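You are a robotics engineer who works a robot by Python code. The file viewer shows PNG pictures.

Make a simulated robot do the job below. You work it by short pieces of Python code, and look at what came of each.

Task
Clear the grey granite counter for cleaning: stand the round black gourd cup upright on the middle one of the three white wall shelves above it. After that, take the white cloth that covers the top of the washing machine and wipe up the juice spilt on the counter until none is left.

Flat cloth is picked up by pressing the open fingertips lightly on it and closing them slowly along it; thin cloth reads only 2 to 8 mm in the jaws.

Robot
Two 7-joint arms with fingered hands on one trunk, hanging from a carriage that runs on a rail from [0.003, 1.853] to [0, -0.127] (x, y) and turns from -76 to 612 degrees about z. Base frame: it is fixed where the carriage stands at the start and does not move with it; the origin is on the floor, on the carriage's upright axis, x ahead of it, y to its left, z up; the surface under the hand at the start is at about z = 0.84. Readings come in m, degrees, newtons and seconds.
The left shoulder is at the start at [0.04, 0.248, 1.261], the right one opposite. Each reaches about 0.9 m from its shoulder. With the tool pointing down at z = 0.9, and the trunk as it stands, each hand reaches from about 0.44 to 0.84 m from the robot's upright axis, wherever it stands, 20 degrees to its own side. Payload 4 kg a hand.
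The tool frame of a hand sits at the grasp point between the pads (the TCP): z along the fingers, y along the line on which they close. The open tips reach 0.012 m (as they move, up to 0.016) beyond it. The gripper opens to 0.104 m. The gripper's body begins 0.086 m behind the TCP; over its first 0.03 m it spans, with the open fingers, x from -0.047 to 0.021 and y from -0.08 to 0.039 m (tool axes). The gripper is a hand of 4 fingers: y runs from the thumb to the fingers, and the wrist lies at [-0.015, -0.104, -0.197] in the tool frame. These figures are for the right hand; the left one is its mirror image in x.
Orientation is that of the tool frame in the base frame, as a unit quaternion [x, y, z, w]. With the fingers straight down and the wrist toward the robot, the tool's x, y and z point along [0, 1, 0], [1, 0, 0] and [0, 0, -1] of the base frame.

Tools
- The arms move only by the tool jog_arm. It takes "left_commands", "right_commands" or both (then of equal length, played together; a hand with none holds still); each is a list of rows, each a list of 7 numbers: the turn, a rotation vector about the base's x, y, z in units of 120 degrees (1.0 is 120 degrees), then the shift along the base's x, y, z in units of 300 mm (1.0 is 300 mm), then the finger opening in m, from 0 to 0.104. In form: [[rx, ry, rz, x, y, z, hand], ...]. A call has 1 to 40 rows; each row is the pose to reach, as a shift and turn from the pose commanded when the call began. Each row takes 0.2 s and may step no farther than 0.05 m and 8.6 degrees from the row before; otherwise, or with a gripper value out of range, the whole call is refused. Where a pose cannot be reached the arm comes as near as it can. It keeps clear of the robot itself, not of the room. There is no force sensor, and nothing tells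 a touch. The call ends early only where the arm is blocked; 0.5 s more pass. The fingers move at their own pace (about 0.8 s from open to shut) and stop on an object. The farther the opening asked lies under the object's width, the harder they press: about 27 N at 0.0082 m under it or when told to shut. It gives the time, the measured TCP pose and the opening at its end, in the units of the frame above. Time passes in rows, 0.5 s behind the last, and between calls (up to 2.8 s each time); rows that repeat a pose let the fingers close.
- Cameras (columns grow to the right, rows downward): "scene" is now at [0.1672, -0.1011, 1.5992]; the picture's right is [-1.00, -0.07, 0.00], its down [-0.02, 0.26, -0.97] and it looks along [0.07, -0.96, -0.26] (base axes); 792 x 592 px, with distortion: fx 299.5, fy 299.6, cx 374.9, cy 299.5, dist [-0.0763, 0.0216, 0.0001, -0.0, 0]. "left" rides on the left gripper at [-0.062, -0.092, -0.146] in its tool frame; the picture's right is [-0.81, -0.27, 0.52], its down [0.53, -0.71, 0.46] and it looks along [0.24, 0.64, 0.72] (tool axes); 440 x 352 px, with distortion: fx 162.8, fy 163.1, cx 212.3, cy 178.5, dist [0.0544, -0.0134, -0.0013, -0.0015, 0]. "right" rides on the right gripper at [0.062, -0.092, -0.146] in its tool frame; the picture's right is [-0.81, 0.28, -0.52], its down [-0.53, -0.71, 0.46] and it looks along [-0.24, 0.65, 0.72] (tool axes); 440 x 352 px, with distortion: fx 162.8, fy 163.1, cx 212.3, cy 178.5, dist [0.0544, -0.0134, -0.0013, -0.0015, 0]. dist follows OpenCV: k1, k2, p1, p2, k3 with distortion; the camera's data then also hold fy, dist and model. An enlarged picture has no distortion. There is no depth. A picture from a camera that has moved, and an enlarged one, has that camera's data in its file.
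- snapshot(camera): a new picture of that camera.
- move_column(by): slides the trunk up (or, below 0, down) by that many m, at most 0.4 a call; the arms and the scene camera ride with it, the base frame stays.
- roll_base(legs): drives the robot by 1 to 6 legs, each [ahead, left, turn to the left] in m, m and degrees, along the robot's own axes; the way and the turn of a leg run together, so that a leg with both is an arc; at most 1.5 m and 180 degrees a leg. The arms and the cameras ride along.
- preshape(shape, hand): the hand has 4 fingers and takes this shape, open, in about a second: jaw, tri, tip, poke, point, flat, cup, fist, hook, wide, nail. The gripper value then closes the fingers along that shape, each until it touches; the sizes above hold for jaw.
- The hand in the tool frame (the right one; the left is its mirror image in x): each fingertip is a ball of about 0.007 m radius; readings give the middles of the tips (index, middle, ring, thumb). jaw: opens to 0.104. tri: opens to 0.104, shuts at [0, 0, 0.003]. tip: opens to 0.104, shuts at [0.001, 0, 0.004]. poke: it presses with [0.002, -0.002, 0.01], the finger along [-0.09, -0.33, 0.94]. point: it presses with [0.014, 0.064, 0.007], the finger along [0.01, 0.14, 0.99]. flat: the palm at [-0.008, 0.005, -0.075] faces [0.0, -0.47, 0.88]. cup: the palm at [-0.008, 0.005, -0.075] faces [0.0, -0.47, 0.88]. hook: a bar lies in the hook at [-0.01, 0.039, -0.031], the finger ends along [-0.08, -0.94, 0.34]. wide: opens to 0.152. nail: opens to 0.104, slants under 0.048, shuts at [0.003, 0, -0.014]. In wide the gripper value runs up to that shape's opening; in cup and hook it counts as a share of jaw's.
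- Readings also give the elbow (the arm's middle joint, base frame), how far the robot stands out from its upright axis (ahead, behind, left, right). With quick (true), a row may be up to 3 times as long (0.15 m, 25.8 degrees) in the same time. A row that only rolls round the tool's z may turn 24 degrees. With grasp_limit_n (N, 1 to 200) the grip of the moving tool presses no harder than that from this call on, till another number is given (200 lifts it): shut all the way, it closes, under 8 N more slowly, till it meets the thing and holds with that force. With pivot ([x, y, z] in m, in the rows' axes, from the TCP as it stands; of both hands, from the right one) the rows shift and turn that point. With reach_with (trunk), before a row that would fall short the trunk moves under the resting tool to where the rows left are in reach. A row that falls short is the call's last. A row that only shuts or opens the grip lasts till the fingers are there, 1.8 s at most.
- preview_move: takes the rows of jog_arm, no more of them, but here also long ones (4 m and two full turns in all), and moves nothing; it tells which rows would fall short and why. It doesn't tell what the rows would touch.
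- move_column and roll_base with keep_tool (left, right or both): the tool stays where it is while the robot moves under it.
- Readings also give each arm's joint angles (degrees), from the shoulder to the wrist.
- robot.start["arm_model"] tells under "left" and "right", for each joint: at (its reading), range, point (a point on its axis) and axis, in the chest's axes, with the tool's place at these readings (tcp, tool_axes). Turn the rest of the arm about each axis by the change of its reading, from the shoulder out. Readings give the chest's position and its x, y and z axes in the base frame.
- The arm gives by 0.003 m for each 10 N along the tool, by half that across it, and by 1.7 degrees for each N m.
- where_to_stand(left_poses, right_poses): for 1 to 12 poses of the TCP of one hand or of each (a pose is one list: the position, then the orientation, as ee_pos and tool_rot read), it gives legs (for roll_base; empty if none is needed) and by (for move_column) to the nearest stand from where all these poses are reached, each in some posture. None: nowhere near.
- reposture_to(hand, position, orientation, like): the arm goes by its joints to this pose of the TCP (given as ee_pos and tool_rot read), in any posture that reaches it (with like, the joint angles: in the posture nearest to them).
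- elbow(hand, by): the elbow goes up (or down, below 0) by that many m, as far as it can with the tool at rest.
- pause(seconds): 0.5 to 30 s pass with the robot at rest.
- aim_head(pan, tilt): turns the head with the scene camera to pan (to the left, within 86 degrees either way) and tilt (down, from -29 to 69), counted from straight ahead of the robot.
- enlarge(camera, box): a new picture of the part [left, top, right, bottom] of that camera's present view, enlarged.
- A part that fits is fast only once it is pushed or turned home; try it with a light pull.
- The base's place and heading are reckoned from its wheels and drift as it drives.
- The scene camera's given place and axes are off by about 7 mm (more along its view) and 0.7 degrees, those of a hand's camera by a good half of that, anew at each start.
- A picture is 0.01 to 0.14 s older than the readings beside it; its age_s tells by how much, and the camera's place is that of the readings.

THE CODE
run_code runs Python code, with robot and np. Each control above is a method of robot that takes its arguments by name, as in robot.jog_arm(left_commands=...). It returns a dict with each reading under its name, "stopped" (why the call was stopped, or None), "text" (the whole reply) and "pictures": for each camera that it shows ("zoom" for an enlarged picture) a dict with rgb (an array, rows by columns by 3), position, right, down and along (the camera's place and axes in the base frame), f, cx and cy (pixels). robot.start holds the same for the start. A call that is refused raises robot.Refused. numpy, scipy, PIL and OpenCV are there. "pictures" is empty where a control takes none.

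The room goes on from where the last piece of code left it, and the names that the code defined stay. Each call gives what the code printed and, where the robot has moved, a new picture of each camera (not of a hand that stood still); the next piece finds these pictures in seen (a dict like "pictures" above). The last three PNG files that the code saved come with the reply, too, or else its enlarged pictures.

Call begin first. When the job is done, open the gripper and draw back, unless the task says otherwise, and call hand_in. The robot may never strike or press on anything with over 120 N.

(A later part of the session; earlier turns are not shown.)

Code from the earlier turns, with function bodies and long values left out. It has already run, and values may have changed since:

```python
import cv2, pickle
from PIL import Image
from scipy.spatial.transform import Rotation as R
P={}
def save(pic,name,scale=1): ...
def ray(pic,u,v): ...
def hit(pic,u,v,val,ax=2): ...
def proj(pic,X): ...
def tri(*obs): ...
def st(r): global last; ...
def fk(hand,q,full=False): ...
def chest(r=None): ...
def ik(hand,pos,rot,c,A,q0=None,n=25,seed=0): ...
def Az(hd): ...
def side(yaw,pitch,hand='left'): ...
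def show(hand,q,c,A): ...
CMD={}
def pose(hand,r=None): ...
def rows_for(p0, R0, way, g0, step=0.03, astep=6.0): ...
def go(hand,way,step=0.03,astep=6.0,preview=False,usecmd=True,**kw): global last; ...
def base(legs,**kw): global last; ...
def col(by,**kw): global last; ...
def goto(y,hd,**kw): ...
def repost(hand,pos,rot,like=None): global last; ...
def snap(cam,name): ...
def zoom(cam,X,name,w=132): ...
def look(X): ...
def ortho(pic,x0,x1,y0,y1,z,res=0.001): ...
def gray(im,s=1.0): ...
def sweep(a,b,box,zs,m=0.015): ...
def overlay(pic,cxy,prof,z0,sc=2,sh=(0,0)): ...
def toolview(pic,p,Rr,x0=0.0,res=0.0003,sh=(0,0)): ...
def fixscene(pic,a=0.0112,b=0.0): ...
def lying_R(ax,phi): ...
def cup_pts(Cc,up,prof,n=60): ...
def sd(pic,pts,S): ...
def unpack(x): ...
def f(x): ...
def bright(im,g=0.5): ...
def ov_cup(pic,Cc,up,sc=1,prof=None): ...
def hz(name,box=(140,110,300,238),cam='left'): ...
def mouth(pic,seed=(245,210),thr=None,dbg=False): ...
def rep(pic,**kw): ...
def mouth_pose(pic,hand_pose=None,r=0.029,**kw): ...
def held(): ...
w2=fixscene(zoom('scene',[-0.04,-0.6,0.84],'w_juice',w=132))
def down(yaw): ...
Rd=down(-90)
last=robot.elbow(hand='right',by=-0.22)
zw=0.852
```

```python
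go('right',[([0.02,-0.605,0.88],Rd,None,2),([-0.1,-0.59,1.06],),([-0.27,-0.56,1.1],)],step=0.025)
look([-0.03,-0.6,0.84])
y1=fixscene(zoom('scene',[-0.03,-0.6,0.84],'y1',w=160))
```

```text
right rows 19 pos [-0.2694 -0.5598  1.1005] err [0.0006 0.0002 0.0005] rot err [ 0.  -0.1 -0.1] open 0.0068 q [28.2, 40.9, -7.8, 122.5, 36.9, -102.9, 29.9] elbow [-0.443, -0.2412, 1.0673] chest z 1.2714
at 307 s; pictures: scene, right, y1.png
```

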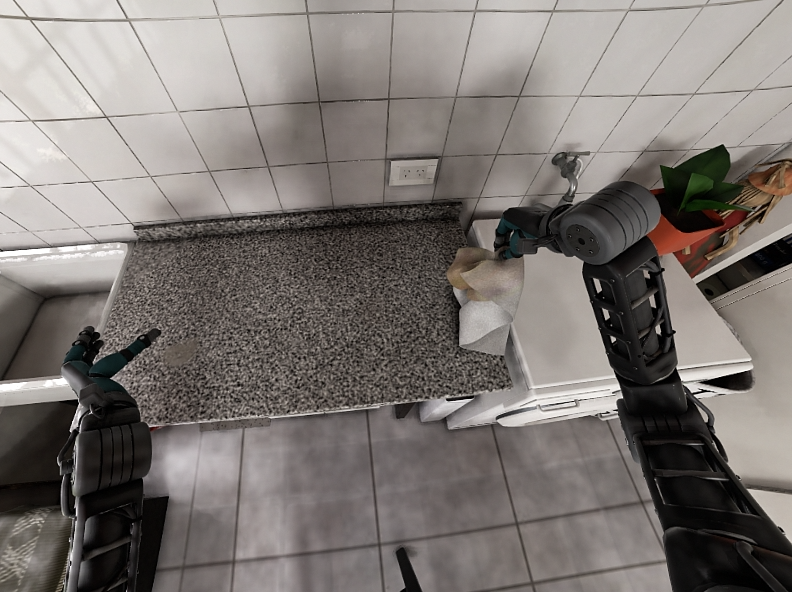

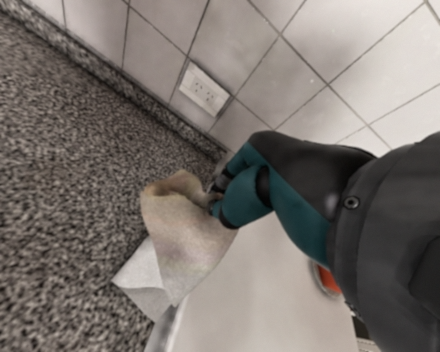

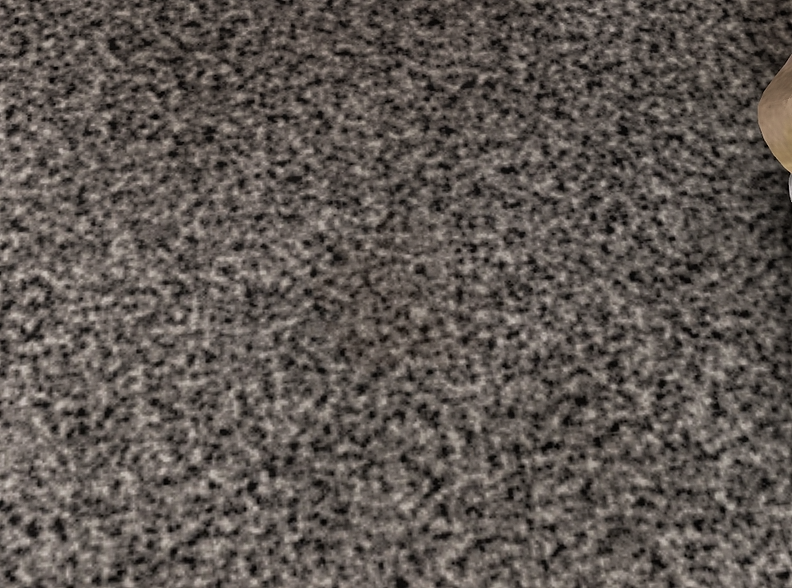

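```python
def chroma(pic,box=(-0.25,0.17,-0.76,-0.44),s=5):
    im=ortho(pic,*box,0.842).astype(np.float32);b=cv2.GaussianBlur(im,(0,0),s)
    return (b[...,0]-b[...,2])/(b.sum(2)/3+1e-3),im.astype(np.uint8)
def cmap(ch,lo=-0.03,hi=0.12):
    m=np.median(ch[ch!=0]);v=np.clip((ch-m-lo)/(hi-lo),0,1)
    return cv2.applyColorMap((v*255).astype(np.uint8),cv2.COLORMAP_JET)[...,::-1]
def report(pics,name='o.png',box=(-0.25,0.17,-0.76,-0.44)):
    top=[];bot=[]
    for pic in pics:
        ch,im=chroma(pic,box);m=np.median(ch[ch!=0]);top.append(bright(im,0.7));bot.append(cmap(ch))
        i0=int((box[1]-0.0)/0.001);i1=int((box[1]+0.1)/0.001);j0=int((-0.645-box[2])/0.001);j1=int((-0.56-box[2])/0.001)
        print('median %.3f; in puddle area: mean %+.3f max %+.3f'%(m,ch[j0:j1,i0:i1].mean()-m,ch[j0:j1,i0:i1].max()-m))
    Image.fromarray(np.vstack([np.hstack(top),np.hstack(bot)])).save(name)
report([w2,y1])
```

```text
median 0.130; in puddle area: mean +0.509 max +0.780
median 0.136; in puddle area: mean +0.017 max +0.046
at 307 s; pictures: o.png
```

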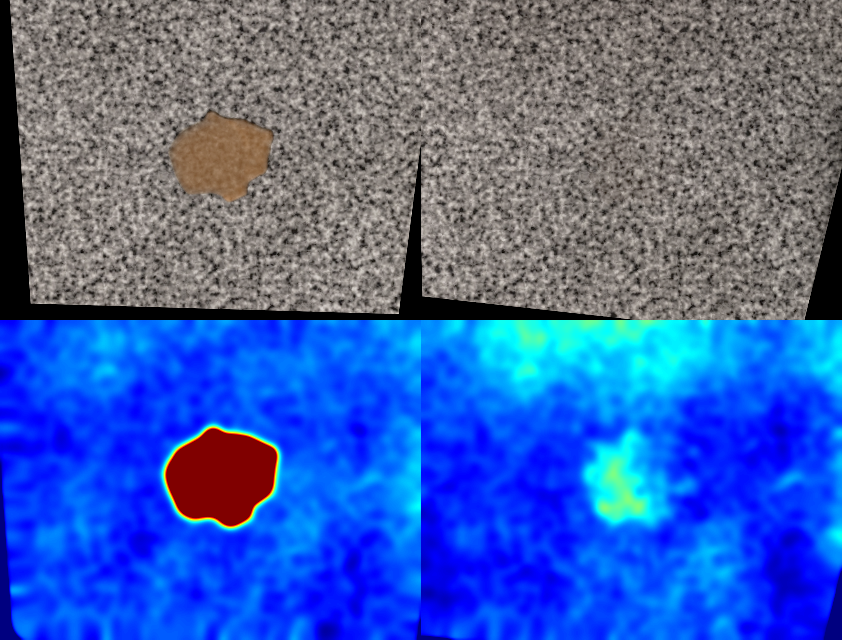

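```python
goto(-0.02,-70,keep_tool='right')
go('right',[([-0.1,-0.6,1.04],Rd),([-0.11,-0.605,0.875],),([-0.1,-0.605,zw],None,None,3)],step=0.02)
way=[]
for i,x in enumerate(np.arange(-0.09,0.021,0.0125)):
    way.append(([x,-0.655 if i%2==0 else -0.555,zw],))
go('right',way[:5],step=0.015)
go('right',way[5:],step=0.015)
go('right',[([0.03,-0.605,zw],),([0.22,-0.605,zw+0.002],)],step=0.01)
print(last['right_fingertips'])
look([0.03,-0.6,0.84])
```

```text
base None [-0.0014, -0.0209, -69.6] [0.0013, -0.0195, 1.2714] head pan, tilt: [-10.7, 60.9]
right rows 22 pos [-0.1015 -0.6077  0.8563] err [-0.0015 -0.0027  0.0043] rot err [-0.3  0.1 -0. ] open 0.0068 q [6.5, 36.7, -21.2, 111.4, 8.7, -76.6, 50.6] elbow [-0.3701, -0.2632, 1.011] chest z 1.2717
right rows 32 pos [-0.0415 -0.6546  0.8552] err [-0.0015  0.0004  0.0032] rot err [-0.2 -0.1  0.2] open 0.0069 q [19.2, 27.6, -26.8, 98.0, 6.1, -77.0, 48.4] elbow [-0.3039, -0.3085, 1.0013] chest z 1.2711
right rows 28 pos [ 0.0106 -0.6558  0.8544] err [ 0.0006 -0.0008  0.0024] rot err [-0.2 -0.1  0.2] open 0.0069 q [23.5, 21.2, -30.3, 93.0, 1.8, -78.5, 49.9] elbow [-0.2626, -0.3162, 0.999] chest z 1.2725
right rows 26 pos [ 0.2212 -0.6062  0.857 ] err [ 0.0012 -0.0012  0.003 ] rot err [-0.1 -0.   0.2] open 0.0068 q [39.1, -2.8, -46.6, 67.6, -7.5, -81.1, 64.7] elbow [-0.1044, -0.3374, 1.0342] chest z 1.2724
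[[0.0014, 0.0127, 0.0043], [-0.0113, 0.0119, 0.0024], [-0.0284, 0.0073, 0.0008], [-0.0022, 0.0029, -0.0016]]
at 335 s; pictures: scene, right, left
```

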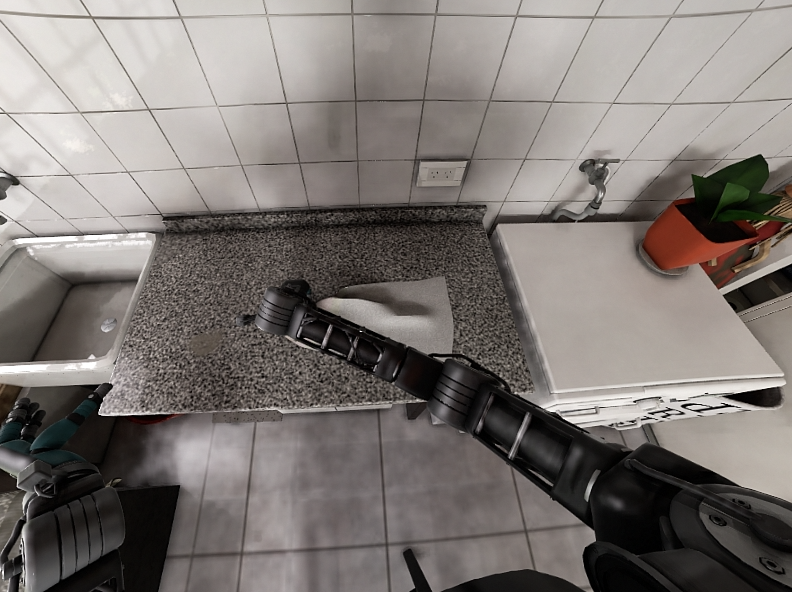

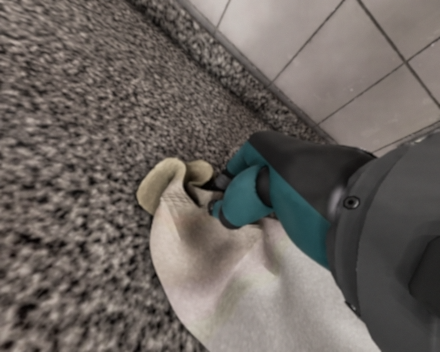

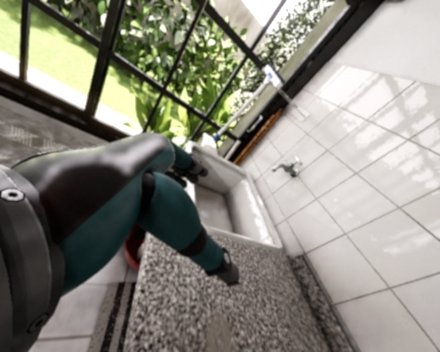

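```python
go('right',[([0.22,-0.605,0.88],Rd,None,2),([0.2,-0.59,1.1],)],step=0.025)
col(0.1)
go('right',[([0.0,-0.55,1.25],),([-0.3,-0.52,1.25],)],step=0.025)
look([0.03,-0.6,0.84])
y2=fixscene(zoom('scene',[-0.03,-0.6,0.84],'y2',w=150))
y2b=fixscene(zoom('scene',[0.1,-0.6,0.84],'y2b',w=330))
report([y1,y2])
```

```text
right rows 11 pos [ 0.2011 -0.5911  1.1006] err [ 0.0011 -0.0011  0.0006] rot err [0.  0.  0.2] open 0.0066 q [59.0, 2.7, -47.0, 87.4, 10.7, -110.4, 61.9] elbow [-0.112, -0.4137, 1.1236] chest z 1.273
col None [-0.0004, -0.0199, 1.3718] [-0.494, 0.269]
right rows 22 pos [-0.3005 -0.5181  1.2494] err [-0.0005  0.0019 -0.0006] rot err [-0.1 -0.1  0. ] open 0.0066 q [67.5, 118.2, -57.3, 138.8, 78.8, -64.5, 50.1] elbow [-0.5383, -0.1413, 1.4359] chest z 1.3715
median 0.136; in puddle area: mean +0.017 max +0.046
median 0.129; in puddle area: mean -0.002 max +0.009
at 346 s; pictures: scene, right, left, y2.png, y2b.png, o.png
```

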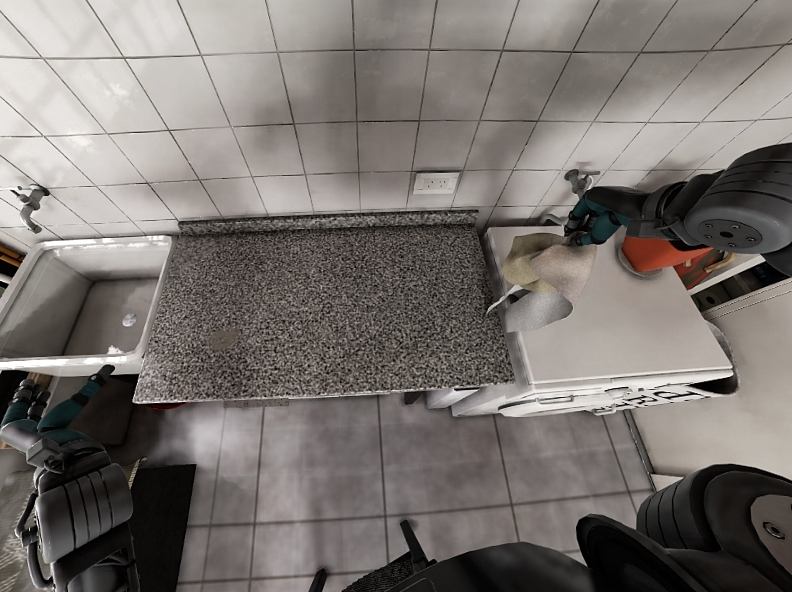

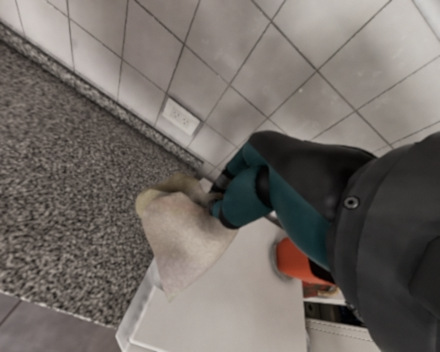

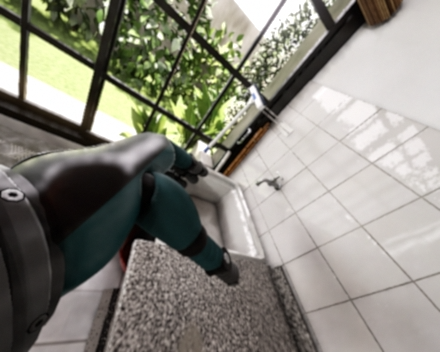

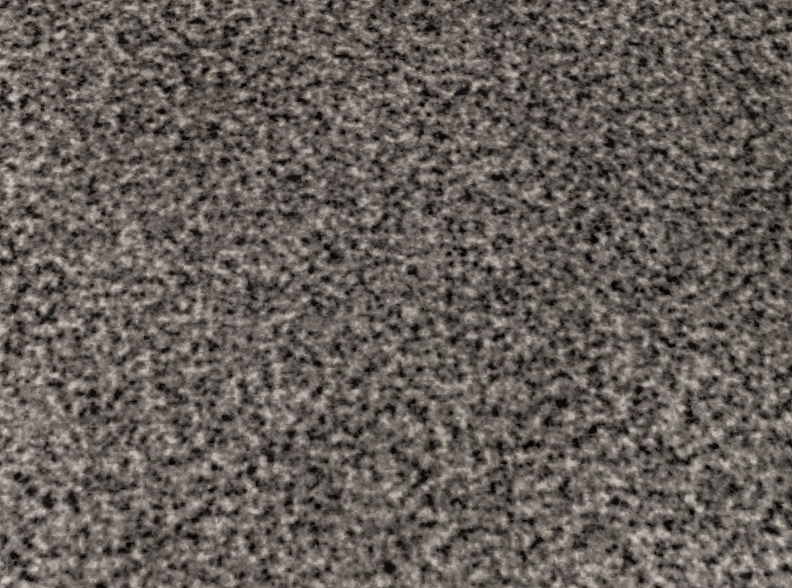

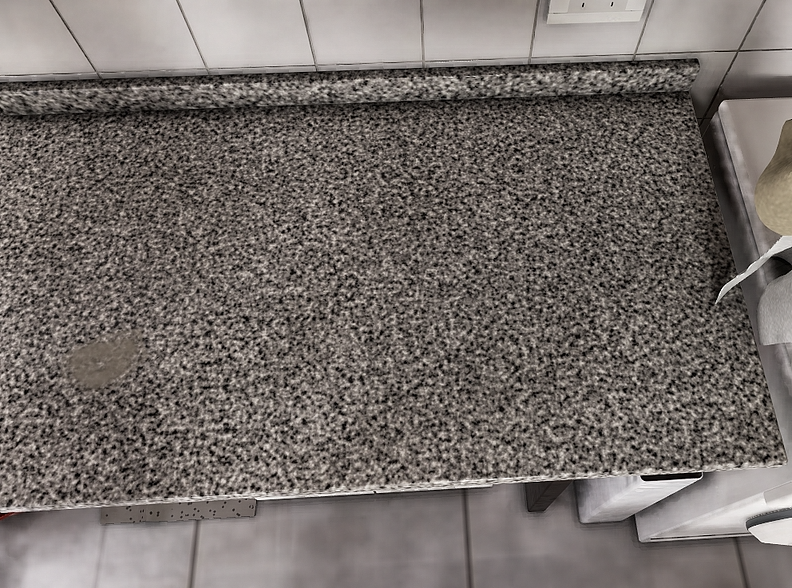

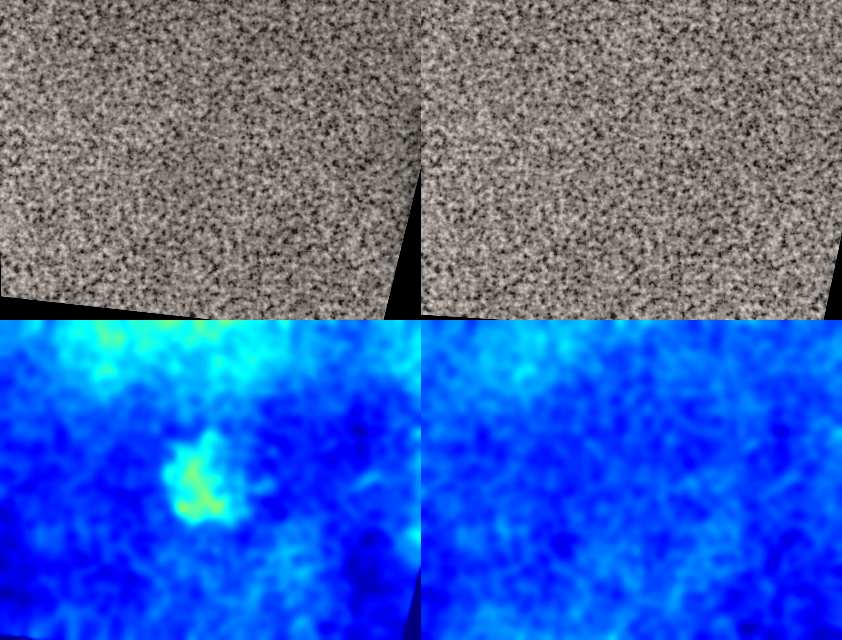

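```python
box=(-0.33,0.66,-0.87,-0.38)
fcn=fixscene(P['f_counter'])
a1_,i1_=chroma(fcn,box);a2_,i2_=chroma(y2b,box)
look([0.455,-0.53,0.84])
y3=fixscene(zoom('scene',[0.455,-0.53,0.84],'y3',w=132))
Image.fromarray(np.vstack([cmap(a1_),cmap(a2_)])).save('o.png')
print([hit(y3,u,v,0.842) for u,v in [(396,294)]])
```

```text
[array([ 0.4517, -0.5379,  0.842 ])]
at 349 s; pictures: scene, y3.png, o.png
```

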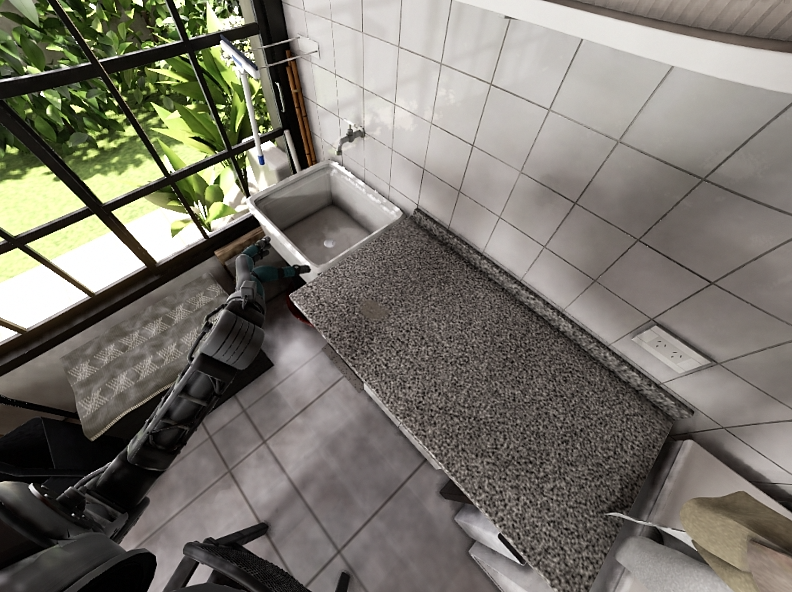

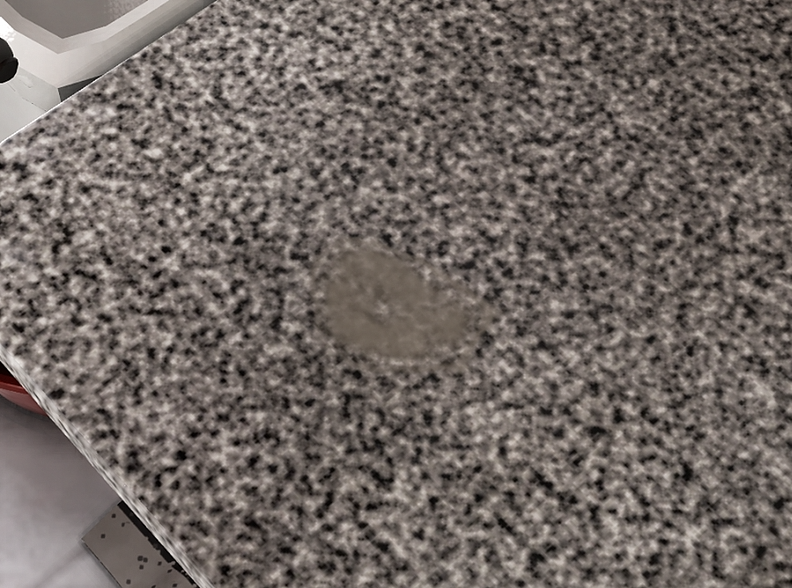

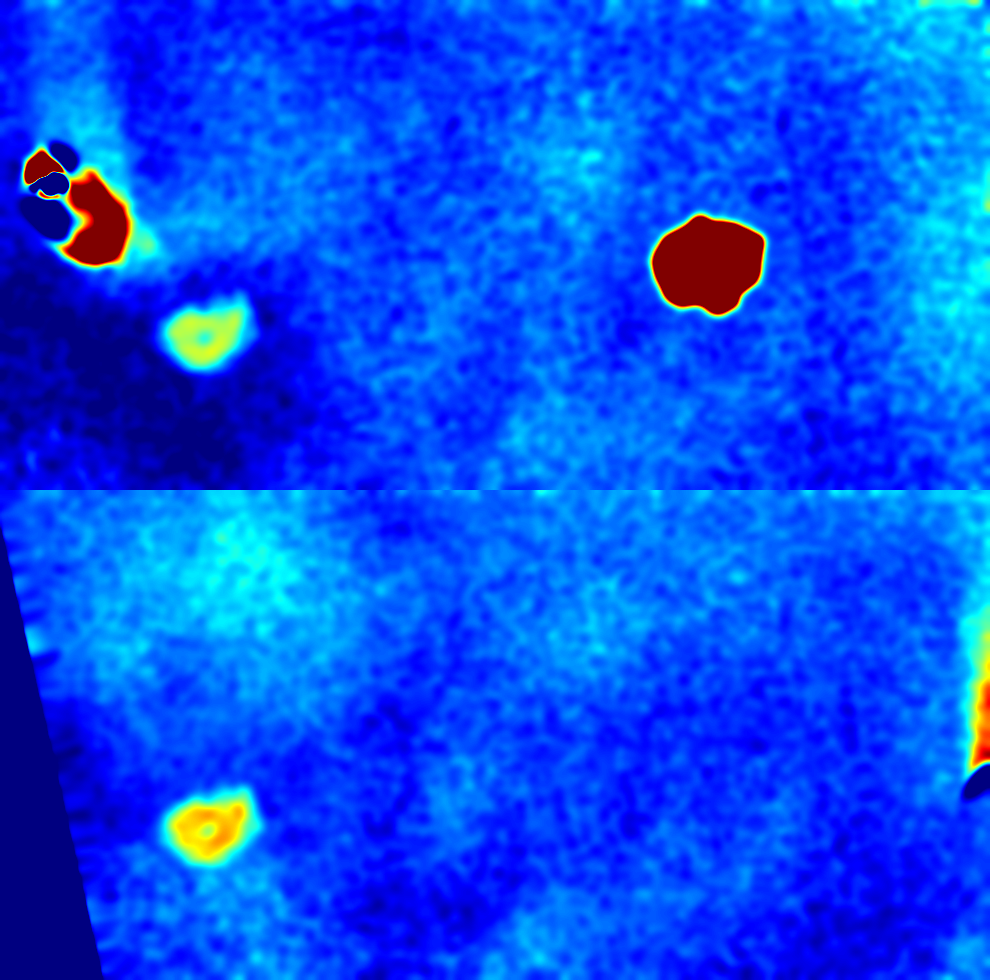

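```python
go('right',[([-0.18,-0.56,1.2],Rd)],step=0.025)
goto(-0.02,-42)
p,Rr=pose('right');print(p,np.degrees(np.arctan2(Rr[1,1],Rr[0,1])),last['right_elbow'],last['left_ee_pos'],last['left_elbow'])
col(-0.08)
Rw=down(-62)
print(go('right',[([0.3,-0.55,1.05],Rw),([0.38,-0.54,0.86],),([0.52,-0.49,0.852],),([0.52,-0.58,0.852],)],preview=True))
go('right',[([0.33,-0.55,1.02],Rw),([0.37,-0.54,0.875],)],step=0.02)
look([0.3,-0.55,0.84])
```

```text
right rows 6 pos [-0.1794 -0.5603  1.1994] err [ 0.0006 -0.0003 -0.0006] rot err [-0.   0.1  0.1] open 0.0066 q [59.0, 87.5, -53.5, 135.3, 58.7, -80.9, 69.2] elbow [-0.5075, -0.2972, 1.3686] chest z 1.3716
base None [0.001, -0.0193, -42.5] [-0.0004, -0.0204, 1.3716] head pan, tilt: [27.6, 58.0]
[ 0.0884 -0.5833  1.2001] -62.56734423319454 [-0.3221, -0.4959, 1.3683] [0.6243, -0.0755, 1.1684] [0.2454, 0.2772, 1.083]
col None [-0.0006, -0.0202, 1.29] [-0.413, 0.35]
right hand would fall short: row 22, 23 (row 22: the arm is stretched; short by 0.011 m and 0.0 degrees; the last pose is in reach with the trunk moved by -0.05 m; with reach_with the robot looks for a place from which the rows are in reach)
right fingertips at the last pose, as now bent (base frame): [[0.528, -0.59, 0.847], [0.516, -0.595, 0.848], [0.498, -0.599, 0.851], [0.518, -0.583, 0.852]]
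right rows 22 pos [ 0.3697 -0.5395  0.8744] err [-0.0003  0.0005 -0.0006] rot err [-0.1 -0.2 -0.1] open 0.0066 q [54.2, 28.2, -74.4, 83.8, 22.8, -74.7, 79.7] elbow [-0.0396, -0.4934, 1.1226] chest z 1.2912
at 360 s; pictures: scene, right, left
```

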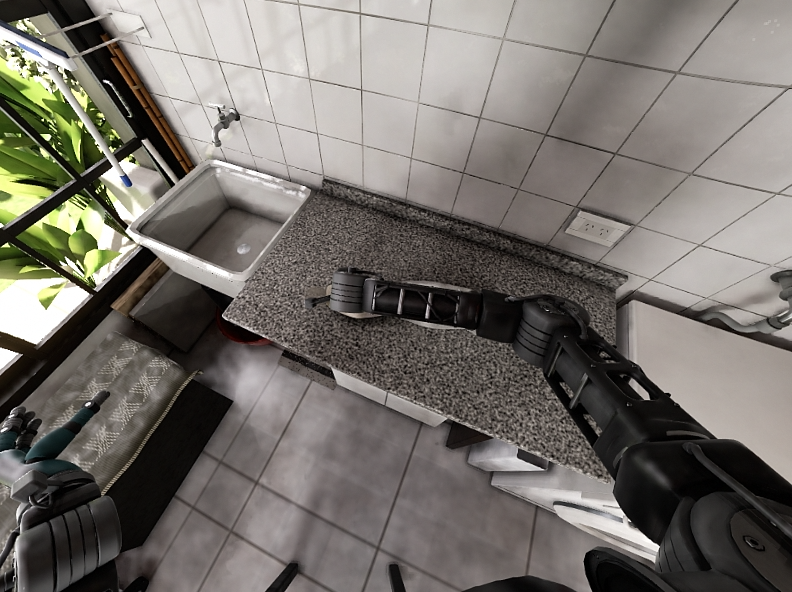

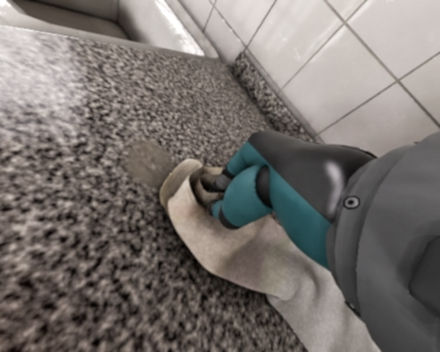

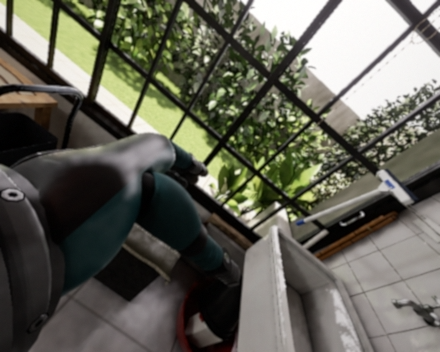

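```python
goto(-0.085,-42,keep_tool='right')
go('right',[([0.39,-0.54,0.862],Rw),([0.39,-0.54,zw+0.001],None,None,3)],step=0.015)
way=[([x,-0.575 if i%2==0 else -0.49,zw],) for i,x in enumerate(np.arange(0.40,0.511,0.0135))]
go('right',way[:5],step=0.015)
go('right',way[5:],step=0.015)
p,_=CMD['right']
go('right',[(p+[0,0,0.03],None,None,2),([0.4,-0.56,1.0],),([0.22,-0.58,1.05],)],step=0.025)
print(last['right_fingertips'])
look([0.455,-0.53,0.84])
y4=fixscene(zoom('scene',[0.455,-0.53,0.84],'y4',w=150))
```

```text
base None [-0.0016, -0.0821, -42.1] [-0.0009, -0.0819, 1.2918] head pan, tilt: [-24.3, 59.7]
right rows 5 pos [ 0.3902 -0.5416  0.8557] err [ 0.0002 -0.0016  0.0027] rot err [-0.1 -0.5  0. ] open 0.0066 q [51.6, 21.6, -75.6, 83.2, 17.8, -78.4, 84.4] elbow [-0.0119, -0.5292, 1.1041] chest z 1.2919
right rows 27 pos [ 0.4544 -0.5749  0.8558] err [0.0004 0.0001 0.0038] rot err [ 0.1 -0.1  0.1] open 0.0067 q [56.2, 10.7, -73.6, 61.6, 20.2, -70.3, 77.2] elbow [0.0449, -0.4992, 1.1185] chest z 1.292
right rows 24 pos [ 0.5099 -0.5744  0.8556] err [0.0019 0.0006 0.0036] rot err [ 0.1 -0.3  0.1] open 0.0068 q [63.3, -3.0, -79.6, 37.2, 27.6, -60.9, 74.8] elbow [0.1111, -0.4542, 1.1521] chest z 1.2914
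right rows 17 pos [ 0.2197 -0.5805  1.0513] err [-0.0003 -0.0005  0.0013] rot err [-0.1 -0.1  0. ] open 0.0064 q [64.8, 57.8, -70.7, 126.8, 40.9, -92.2, 83.2] elbow [-0.1756, -0.6087, 1.2158] chest z 1.2931
[[0.0014, 0.0127, 0.0043], [-0.0113, 0.0119, 0.0024], [-0.0286, 0.007, -0.0004], [-0.0034, 0.0015, -0.0019]]
at 380 s; pictures: scene, right, left, y4.png
```

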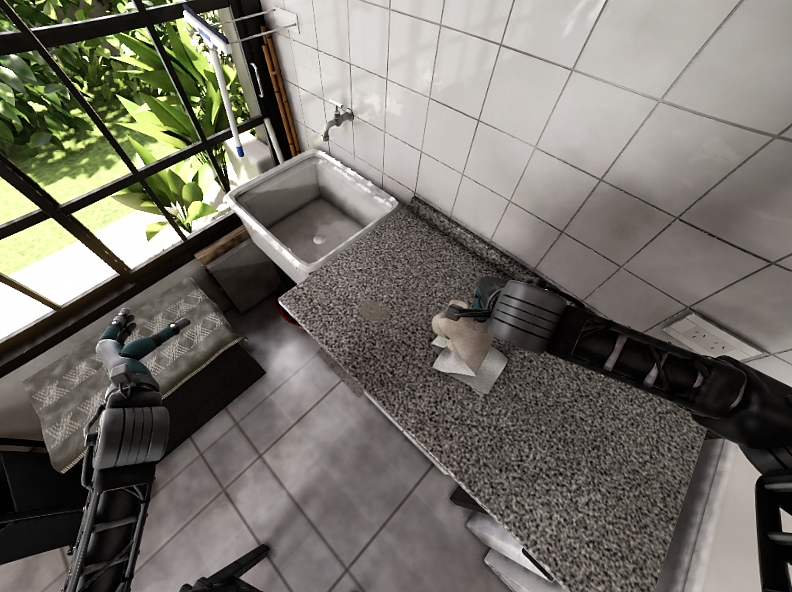

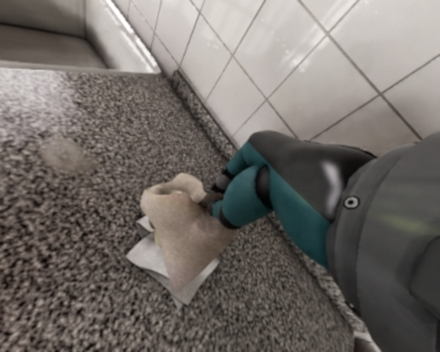

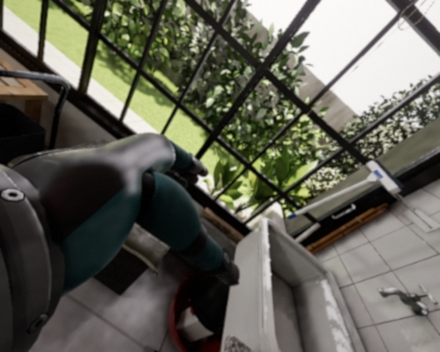

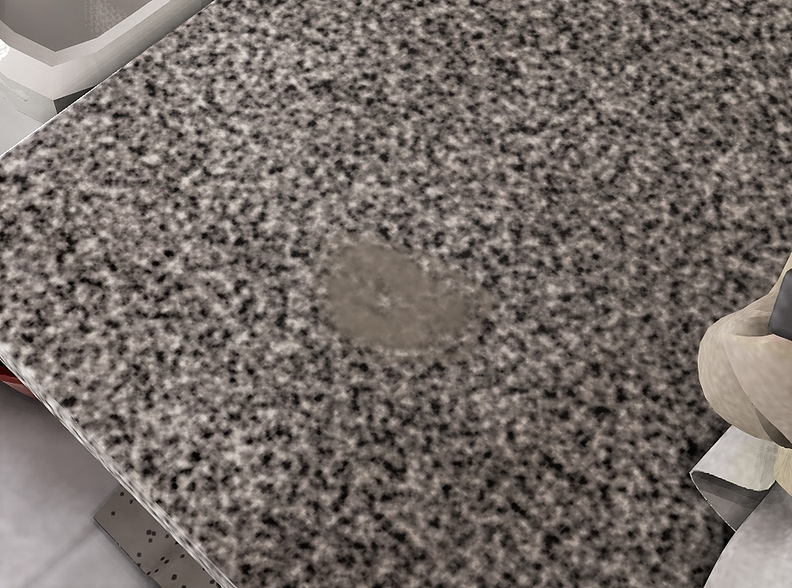

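```python
bx=(0.35,0.56,-0.63,-0.45)
ims=[ortho(q,*bx,0.842,0.0005) for q in (y3,y4)]
for q in (y3,y4):
    ch,im=chroma(q,bx);print(ch.max()-np.median(ch),(ch>np.median(ch)+0.04).sum())
Image.fromarray(np.hstack(ims)).save('o2.png')
goto(-0.03,-75)
p,Rr=pose('right');print(p,last['right_elbow'])
last=robot.elbow(hand='right',by=-0.12);CMD.pop('right',None);print(last['right_elbow'],last['right_joint angles'])
go('right',[([-0.19,-0.6,1.02],Rd),([-0.14,-0.605,0.88],),([-0.13,-0.605,0.86],None,None,3)],step=0.02)
for zc in (0.856,0.853):
    go('right',[([-0.13,-0.605,zc],Rd,None,2)])
look([-0.03,-0.6,0.84])
```

```text
0.085684 4050
0.07731052 3902
base None [-0.0041, -0.0318, -74.8] [0.0007, -0.0312, 1.2937] head pan, tilt: [-3.1, 58.7]
[-0.0846 -0.5665  1.0498] [-0.4322, -0.3735, 1.2187]
[-0.39, -0.3436, 1.1018] [34.4, 43.3, -36.7, 126.7, 25.1, -104.3, 64.3]
right rows 17 pos [-0.1302 -0.6053  0.8611] err [-0.0002 -0.0003  0.0011] rot err [ 0.1  0.1 -0.5] open 0.0063 q [15.9, 45.2, -36.9, 108.8, 14.3, -71.3, 58.9] elbow [-0.4174, -0.2755, 1.0685] chest z 1.2938
right rows 2 pos [-0.1307 -0.6056  0.8604] err [-0.0007 -0.0006  0.0044] rot err [ 0.   0.  -0.5] open 0.0063 q [15.8, 45.1, -36.9, 108.4, 14.1, -71.0, 58.9] elbow [-0.4174, -0.2755, 1.0685] chest z 1.2938
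right rows 2 pos [-0.1309 -0.6059  0.8589] err [-0.0009 -0.0009  0.0059] rot err [-0.1  0.1 -0.5] open 0.0063 q [15.7, 45.0, -36.9, 108.2, 13.9, -70.7, 59.0] elbow [-0.4144, -0.2723, 1.0676] chest z 1.2938
at 391 s; pictures: scene, right, left, o2.png
```

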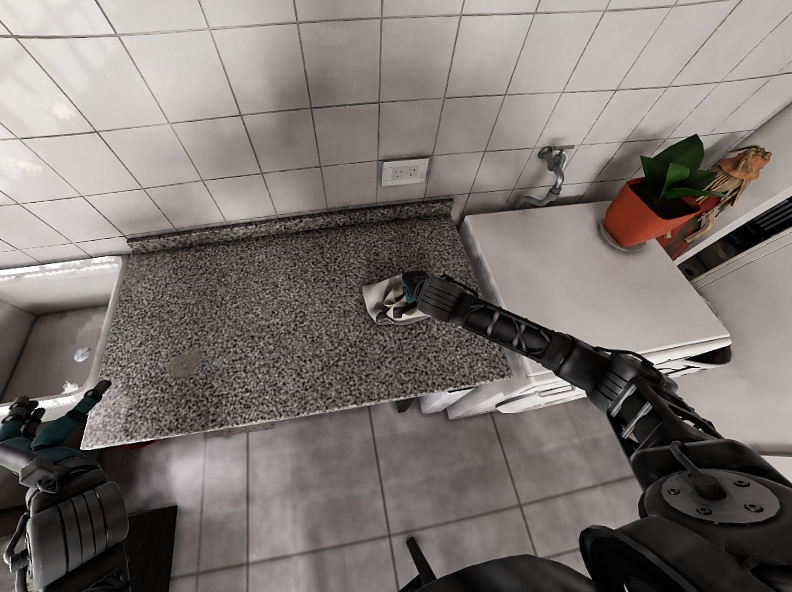

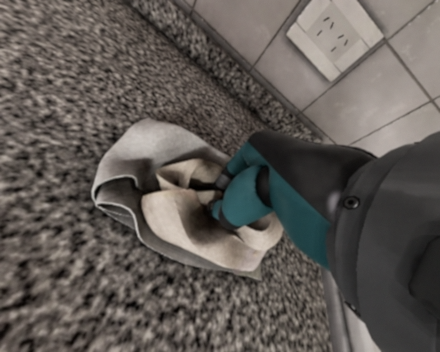

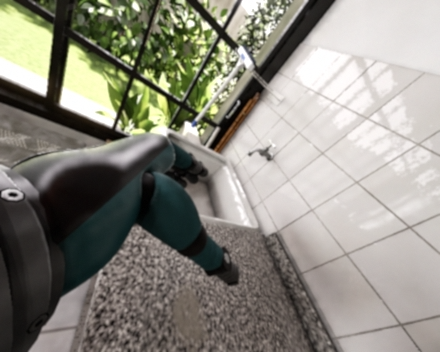

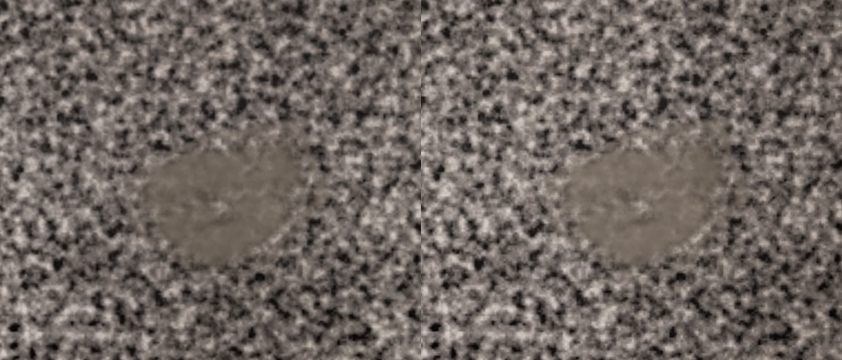

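```python
z2=0.8565
way=[([-0.13,-0.605,z2],)]+[([x,-0.665 if i%2==0 else -0.545,z2],) for i,x in enumerate(np.arange(-0.12,0.041,0.02))]
go('right',way[:5],step=0.015)
go('right',way[5:],step=0.015)
go('right',[([0.04,-0.605,z2],),([-0.11,-0.605,z2],),([0.04,-0.59,z2],)],step=0.012)
print(last['right_fingertips'])
go('right',[([0.04,-0.59,0.9],),([0.0,-0.56,1.12],)],step=0.025)
```

```text
right rows 33 pos [-0.0622 -0.5451  0.8589] err [-0.0022 -0.0001  0.0024] rot err [-0.3 -0.1 -0.1] open 0.0063 q [14.8, 38.1, -43.3, 114.8, 4.5, -80.0, 64.9] elbow [-0.3873, -0.2653, 1.0362] chest z 1.2933
Traceback (most recent call last):
  File "code60", line 5, in <module>
    go('right',way[5:],step=0.015)
    ~~^^^^^^^^^^^^^^^^^^^^^^^^^^^^
  File "code13", line 28, in go
    r=robot.jog_arm(**{hand+'_commands':rows},**kw);last=r;GRIP[hand]=ga
Refused: the rows must be a list of 1 to 40 entries
at 398 s; pictures: scene, right
```

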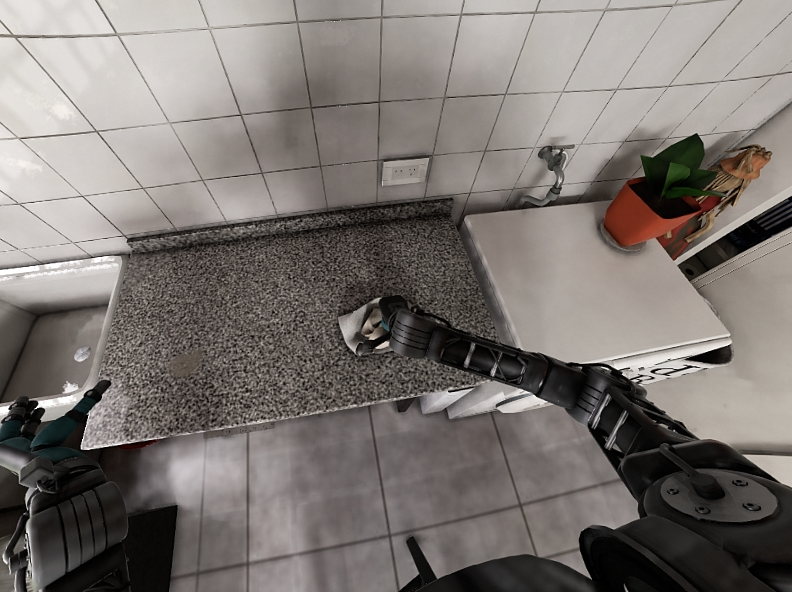

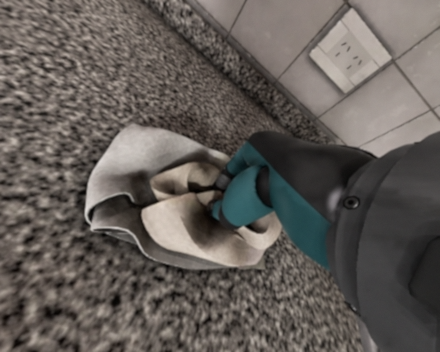

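```python
go('right',way[5:8],step=0.015)
go('right',way[8:],step=0.015)
go('right',[([0.04,-0.605,z2],),([-0.11,-0.605,z2],),([0.04,-0.59,z2],)],step=0.012)
print(last['right_fingertips'])
go('right',[([0.04,-0.59,0.9],),([0.0,-0.56,1.12],)],step=0.025)
```

```text
right rows 27 pos [ 0.0004 -0.6637  0.8589] err [0.0004 0.0013 0.0024] rot err [0.1 0.  0.1] open 0.0063 q [31.8, 23.2, -44.3, 87.1, 7.5, -74.1, 56.3] elbow [-0.2851, -0.3365, 1.0418] chest z 1.2933
right rows 18 pos [ 0.0397 -0.6651  0.859 ] err [-0.0003 -0.0001  0.0025] rot err [0.1 0.  0.1] open 0.0063 q [35.0, 18.0, -46.9, 82.0, 5.7, -74.6, 58.0] elbow [-0.253, -0.3456, 1.0479] chest z 1.2941
right rows 31 pos [ 0.0387 -0.5928  0.8585] err [-0.0013 -0.0028  0.002 ] rot err [0.  0.  0.1] open 0.0063 q [27.1, 21.3, -48.4, 96.7, 1.3, -81.6, 62.7] elbow [-0.2801, -0.3125, 1.0268] chest z 1.2934
[[0.0014, 0.0127, 0.0043], [-0.0113, 0.0119, 0.0024], [-0.0286, 0.007, -0.0004], [-0.0022, 0.0023, -0.0017]]
right rows 12 pos [ 0.0005 -0.5595  1.1196] err [ 0.0005  0.0005 -0.0004] rot err [0.1 0.  0.1] open 0.0064 q [49.3, 28.5, -42.4, 120.9, 25.6, -115.3, 62.2] elbow [-0.2997, -0.3949, 1.1148] chest z 1.292
at 418 s; pictures: scene, right
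```

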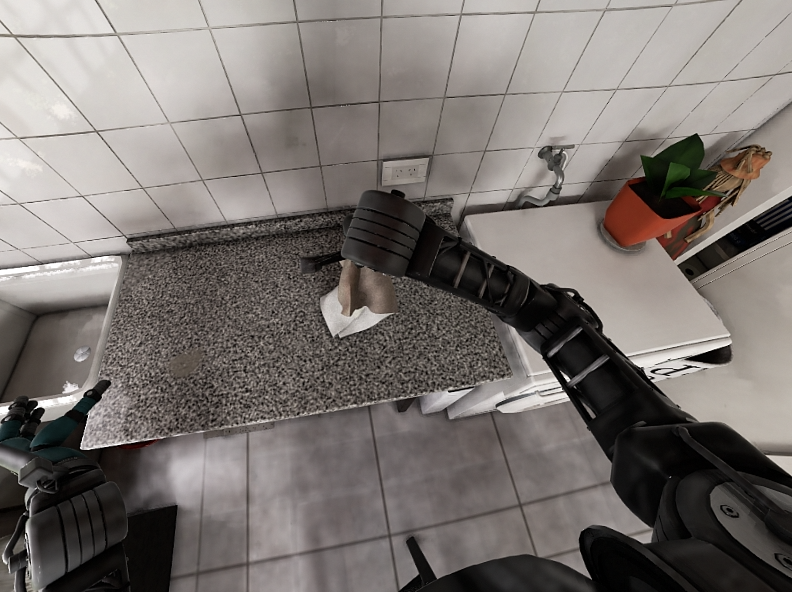

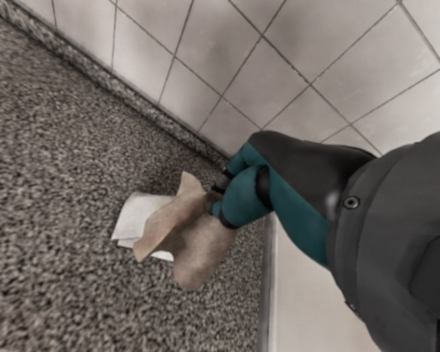

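```python
go('right',[([-0.12,-0.5,1.1],Rd)],step=0.025)
col(0.26)
print(pose('right')[0],last['right_elbow'])
go('right',[([-0.3,-0.5,1.36],Rd)],step=0.025)
goto(-0.03,-100)
p,Rr=pose('right');print(p,last['right_elbow'],last['left_ee_pos'],last['left_elbow'])
go('right',[([-0.58,-0.48,1.36],Rd)],step=0.025)
look([-0.05,-0.6,0.84])
y5=fixscene(zoom('scene',[-0.04,-0.6,0.84],'y5',w=132))
y5b=fixscene(zoom('scene',[0.0,-0.6,0.84],'y5b',w=280))
report([y1,y5])
look([-0.6,-0.5,1.0])
```

```text
right rows 6 pos [-0.1195 -0.5005  1.101 ] err [ 0.0005 -0.0005  0.001 ] rot err [ 0.  -0.1  0.1] open 0.0064 q [40.2, 60.5, -37.4, 142.0, 42.9, -103.2, 72.2] elbow [-0.4581, -0.3324, 1.1742] chest z 1.2921
col None [-0.0001, -0.0299, 1.5511] [-0.675, 0.088]
[-0.1208 -0.5005  1.3601] [-0.4606, -0.3336, 1.4348]
!! None  the shoulder); short by 0.012 m and 0.0 degrees)
right joints allow a turn about the tool's z of: [30.0, -240.0]
trunk travel left (down, up): [-0.675, 0.088]
robot x, y, heading: [-0.0041, -0.0318, -74.8]
stands out: [0.524, 0.094, 0.462, 0.638]
chest position: [-0.0001, -0.0299, 1.5511]
chest axes: [[0.2568, -0.9665, 0.0], [0.9665, 0.2568, 0.0001], [0.0, 0.0, 1.0]]
head pan, tilt: [-24.8, 61.7]
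right rows 8 pos [-0.1764 -0.5017  1.36  ] err [ 0.1236 -0.0017  0.    ] rot err [0.1 0.  0.1] open 0.0064 q [31.6, 78.5, -28.7, 144.0, 51.5, -88.8, 71.6] elbow [-0.5161, -0.2752, 1.4994] chest z 1.5511
base None [0.0024, -0.0309, -100.4] [0.0, -0.0299, 1.5511] head pan, tilt: [-24.8, 61.7]
[-0.3612 -0.3825  1.3599] [-0.5708, -0.0322, 1.4964] [0.2837, -0.5901, 1.3484] [0.3869, -0.0804, 1.2582]
right rows 10 pos [-0.5796 -0.4811  1.3588] err [ 0.0004 -0.0011 -0.0012] rot err [-0.3 -0.  -0.2] open 0.0062 q [31.9, 80.2, -24.9, 98.0, 81.4, -61.2, 2.1] elbow [-0.5753, -0.0274, 1.5054] chest z 1.5511
median 0.136; in puddle area: mean +0.017 max +0.046
median 0.124; in puddle area: mean -0.000 max +0.010
at 435 s; pictures: scene, right, left, y5.png, y5b.png, o.png
```

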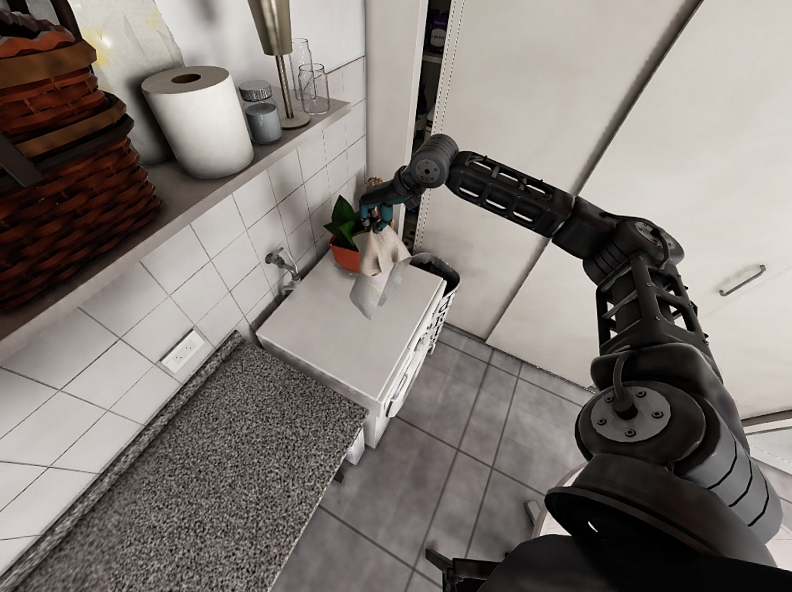

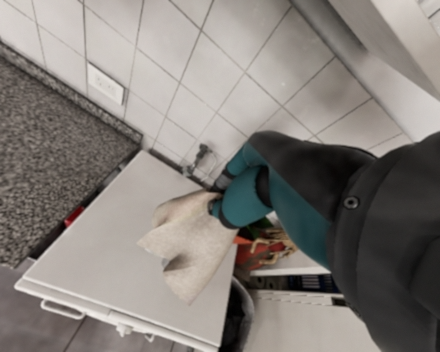

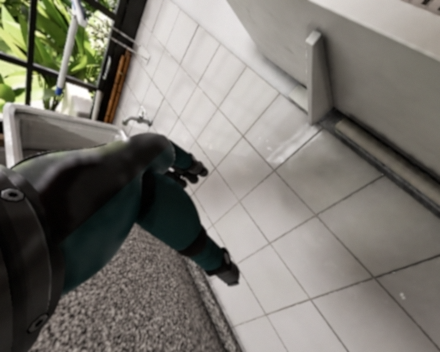

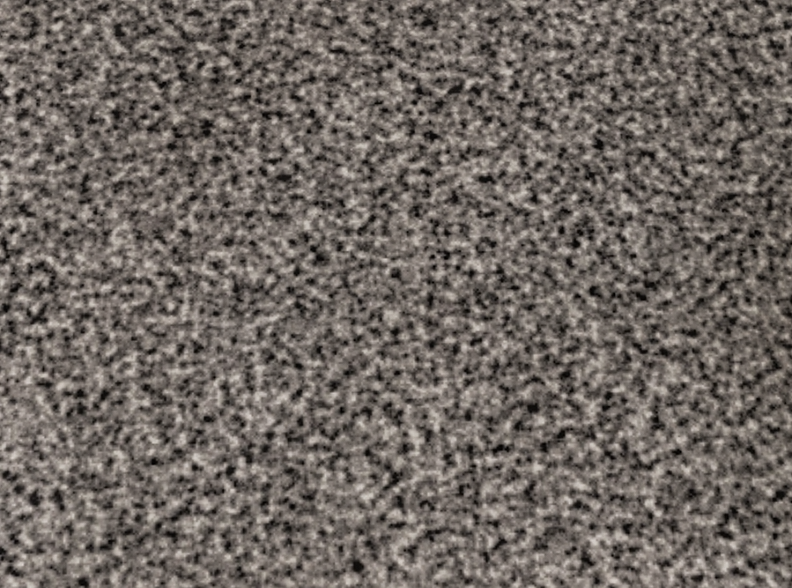

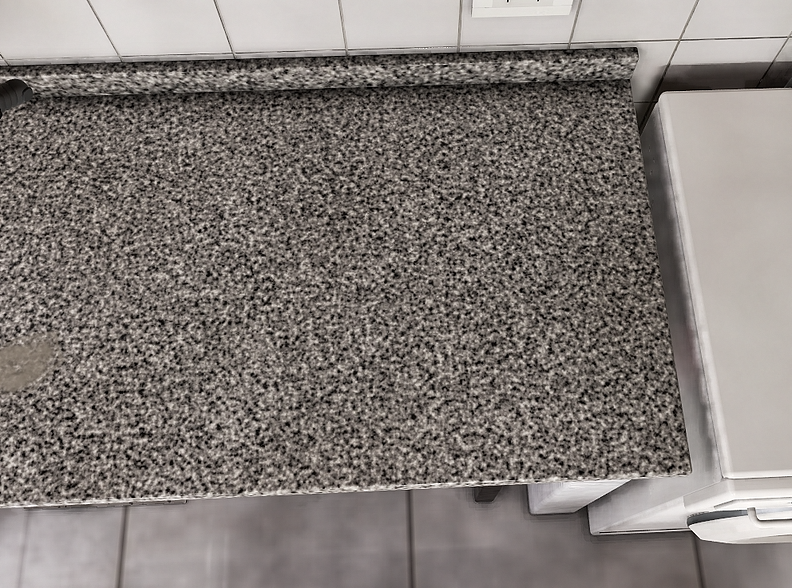

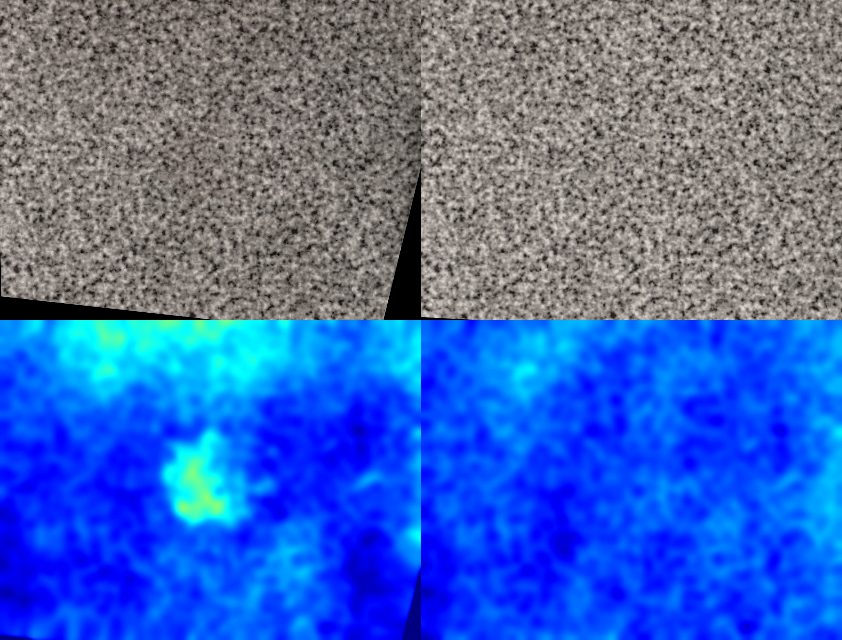

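```python
p,Rr=pose('left')
go('left',[(p+[0.06,0.06,-0.03],)])
goto(-0.1,-105,keep_tool='right')
col(-0.09,keep_tool='right')
def tilt(th): return R.from_euler('y',th,degrees=True).as_matrix()@Rd
print(tilt(50)[:,2])
for X,th in (([-0.9,-0.475,1.355],55),([-0.93,-0.475,1.32],60)):
    print(go('right',[(X,tilt(th))],preview=True))
z=zoom('scene',[-0.62,-0.5,1.1],'z1',w=330)
```

```text
left rows 3 pos [ 0.3433 -0.529   1.3203] err [-0.0002  0.0012  0.0019] rot err [-0.2 -0.  -0.1] open 0.104 q [-38.7, 22.4, 20.2, 142.5, -17.8, -47.0, 126.5] elbow [0.401, 0.0203, 1.3008] chest z 1.5508
base None [-0.0003, -0.0974, -105.3] [-0.0, -0.0994, 1.5508] head pan, tilt: [-50.9, 53.5]
col None [-0.0006, -0.0988, 1.4599] [-0.583, 0.18]
[-0.766   0.     -0.6428]
every row is in reach
right fingertips at the last pose, as now bent (base frame): [[-0.903, -0.488, 1.35], [-0.909, -0.487, 1.361], [-0.917, -0.482, 1.377], [-0.9, -0.477, 1.356]]
every row is in reach
right fingertips at the last pose, as now bent (base frame): [[-0.933, -0.488, 1.315], [-0.939, -0.487, 1.327], [-0.945, -0.482, 1.343], [-0.93, -0.477, 1.321]]
at 442 s; pictures: scene, left, z1.png
```

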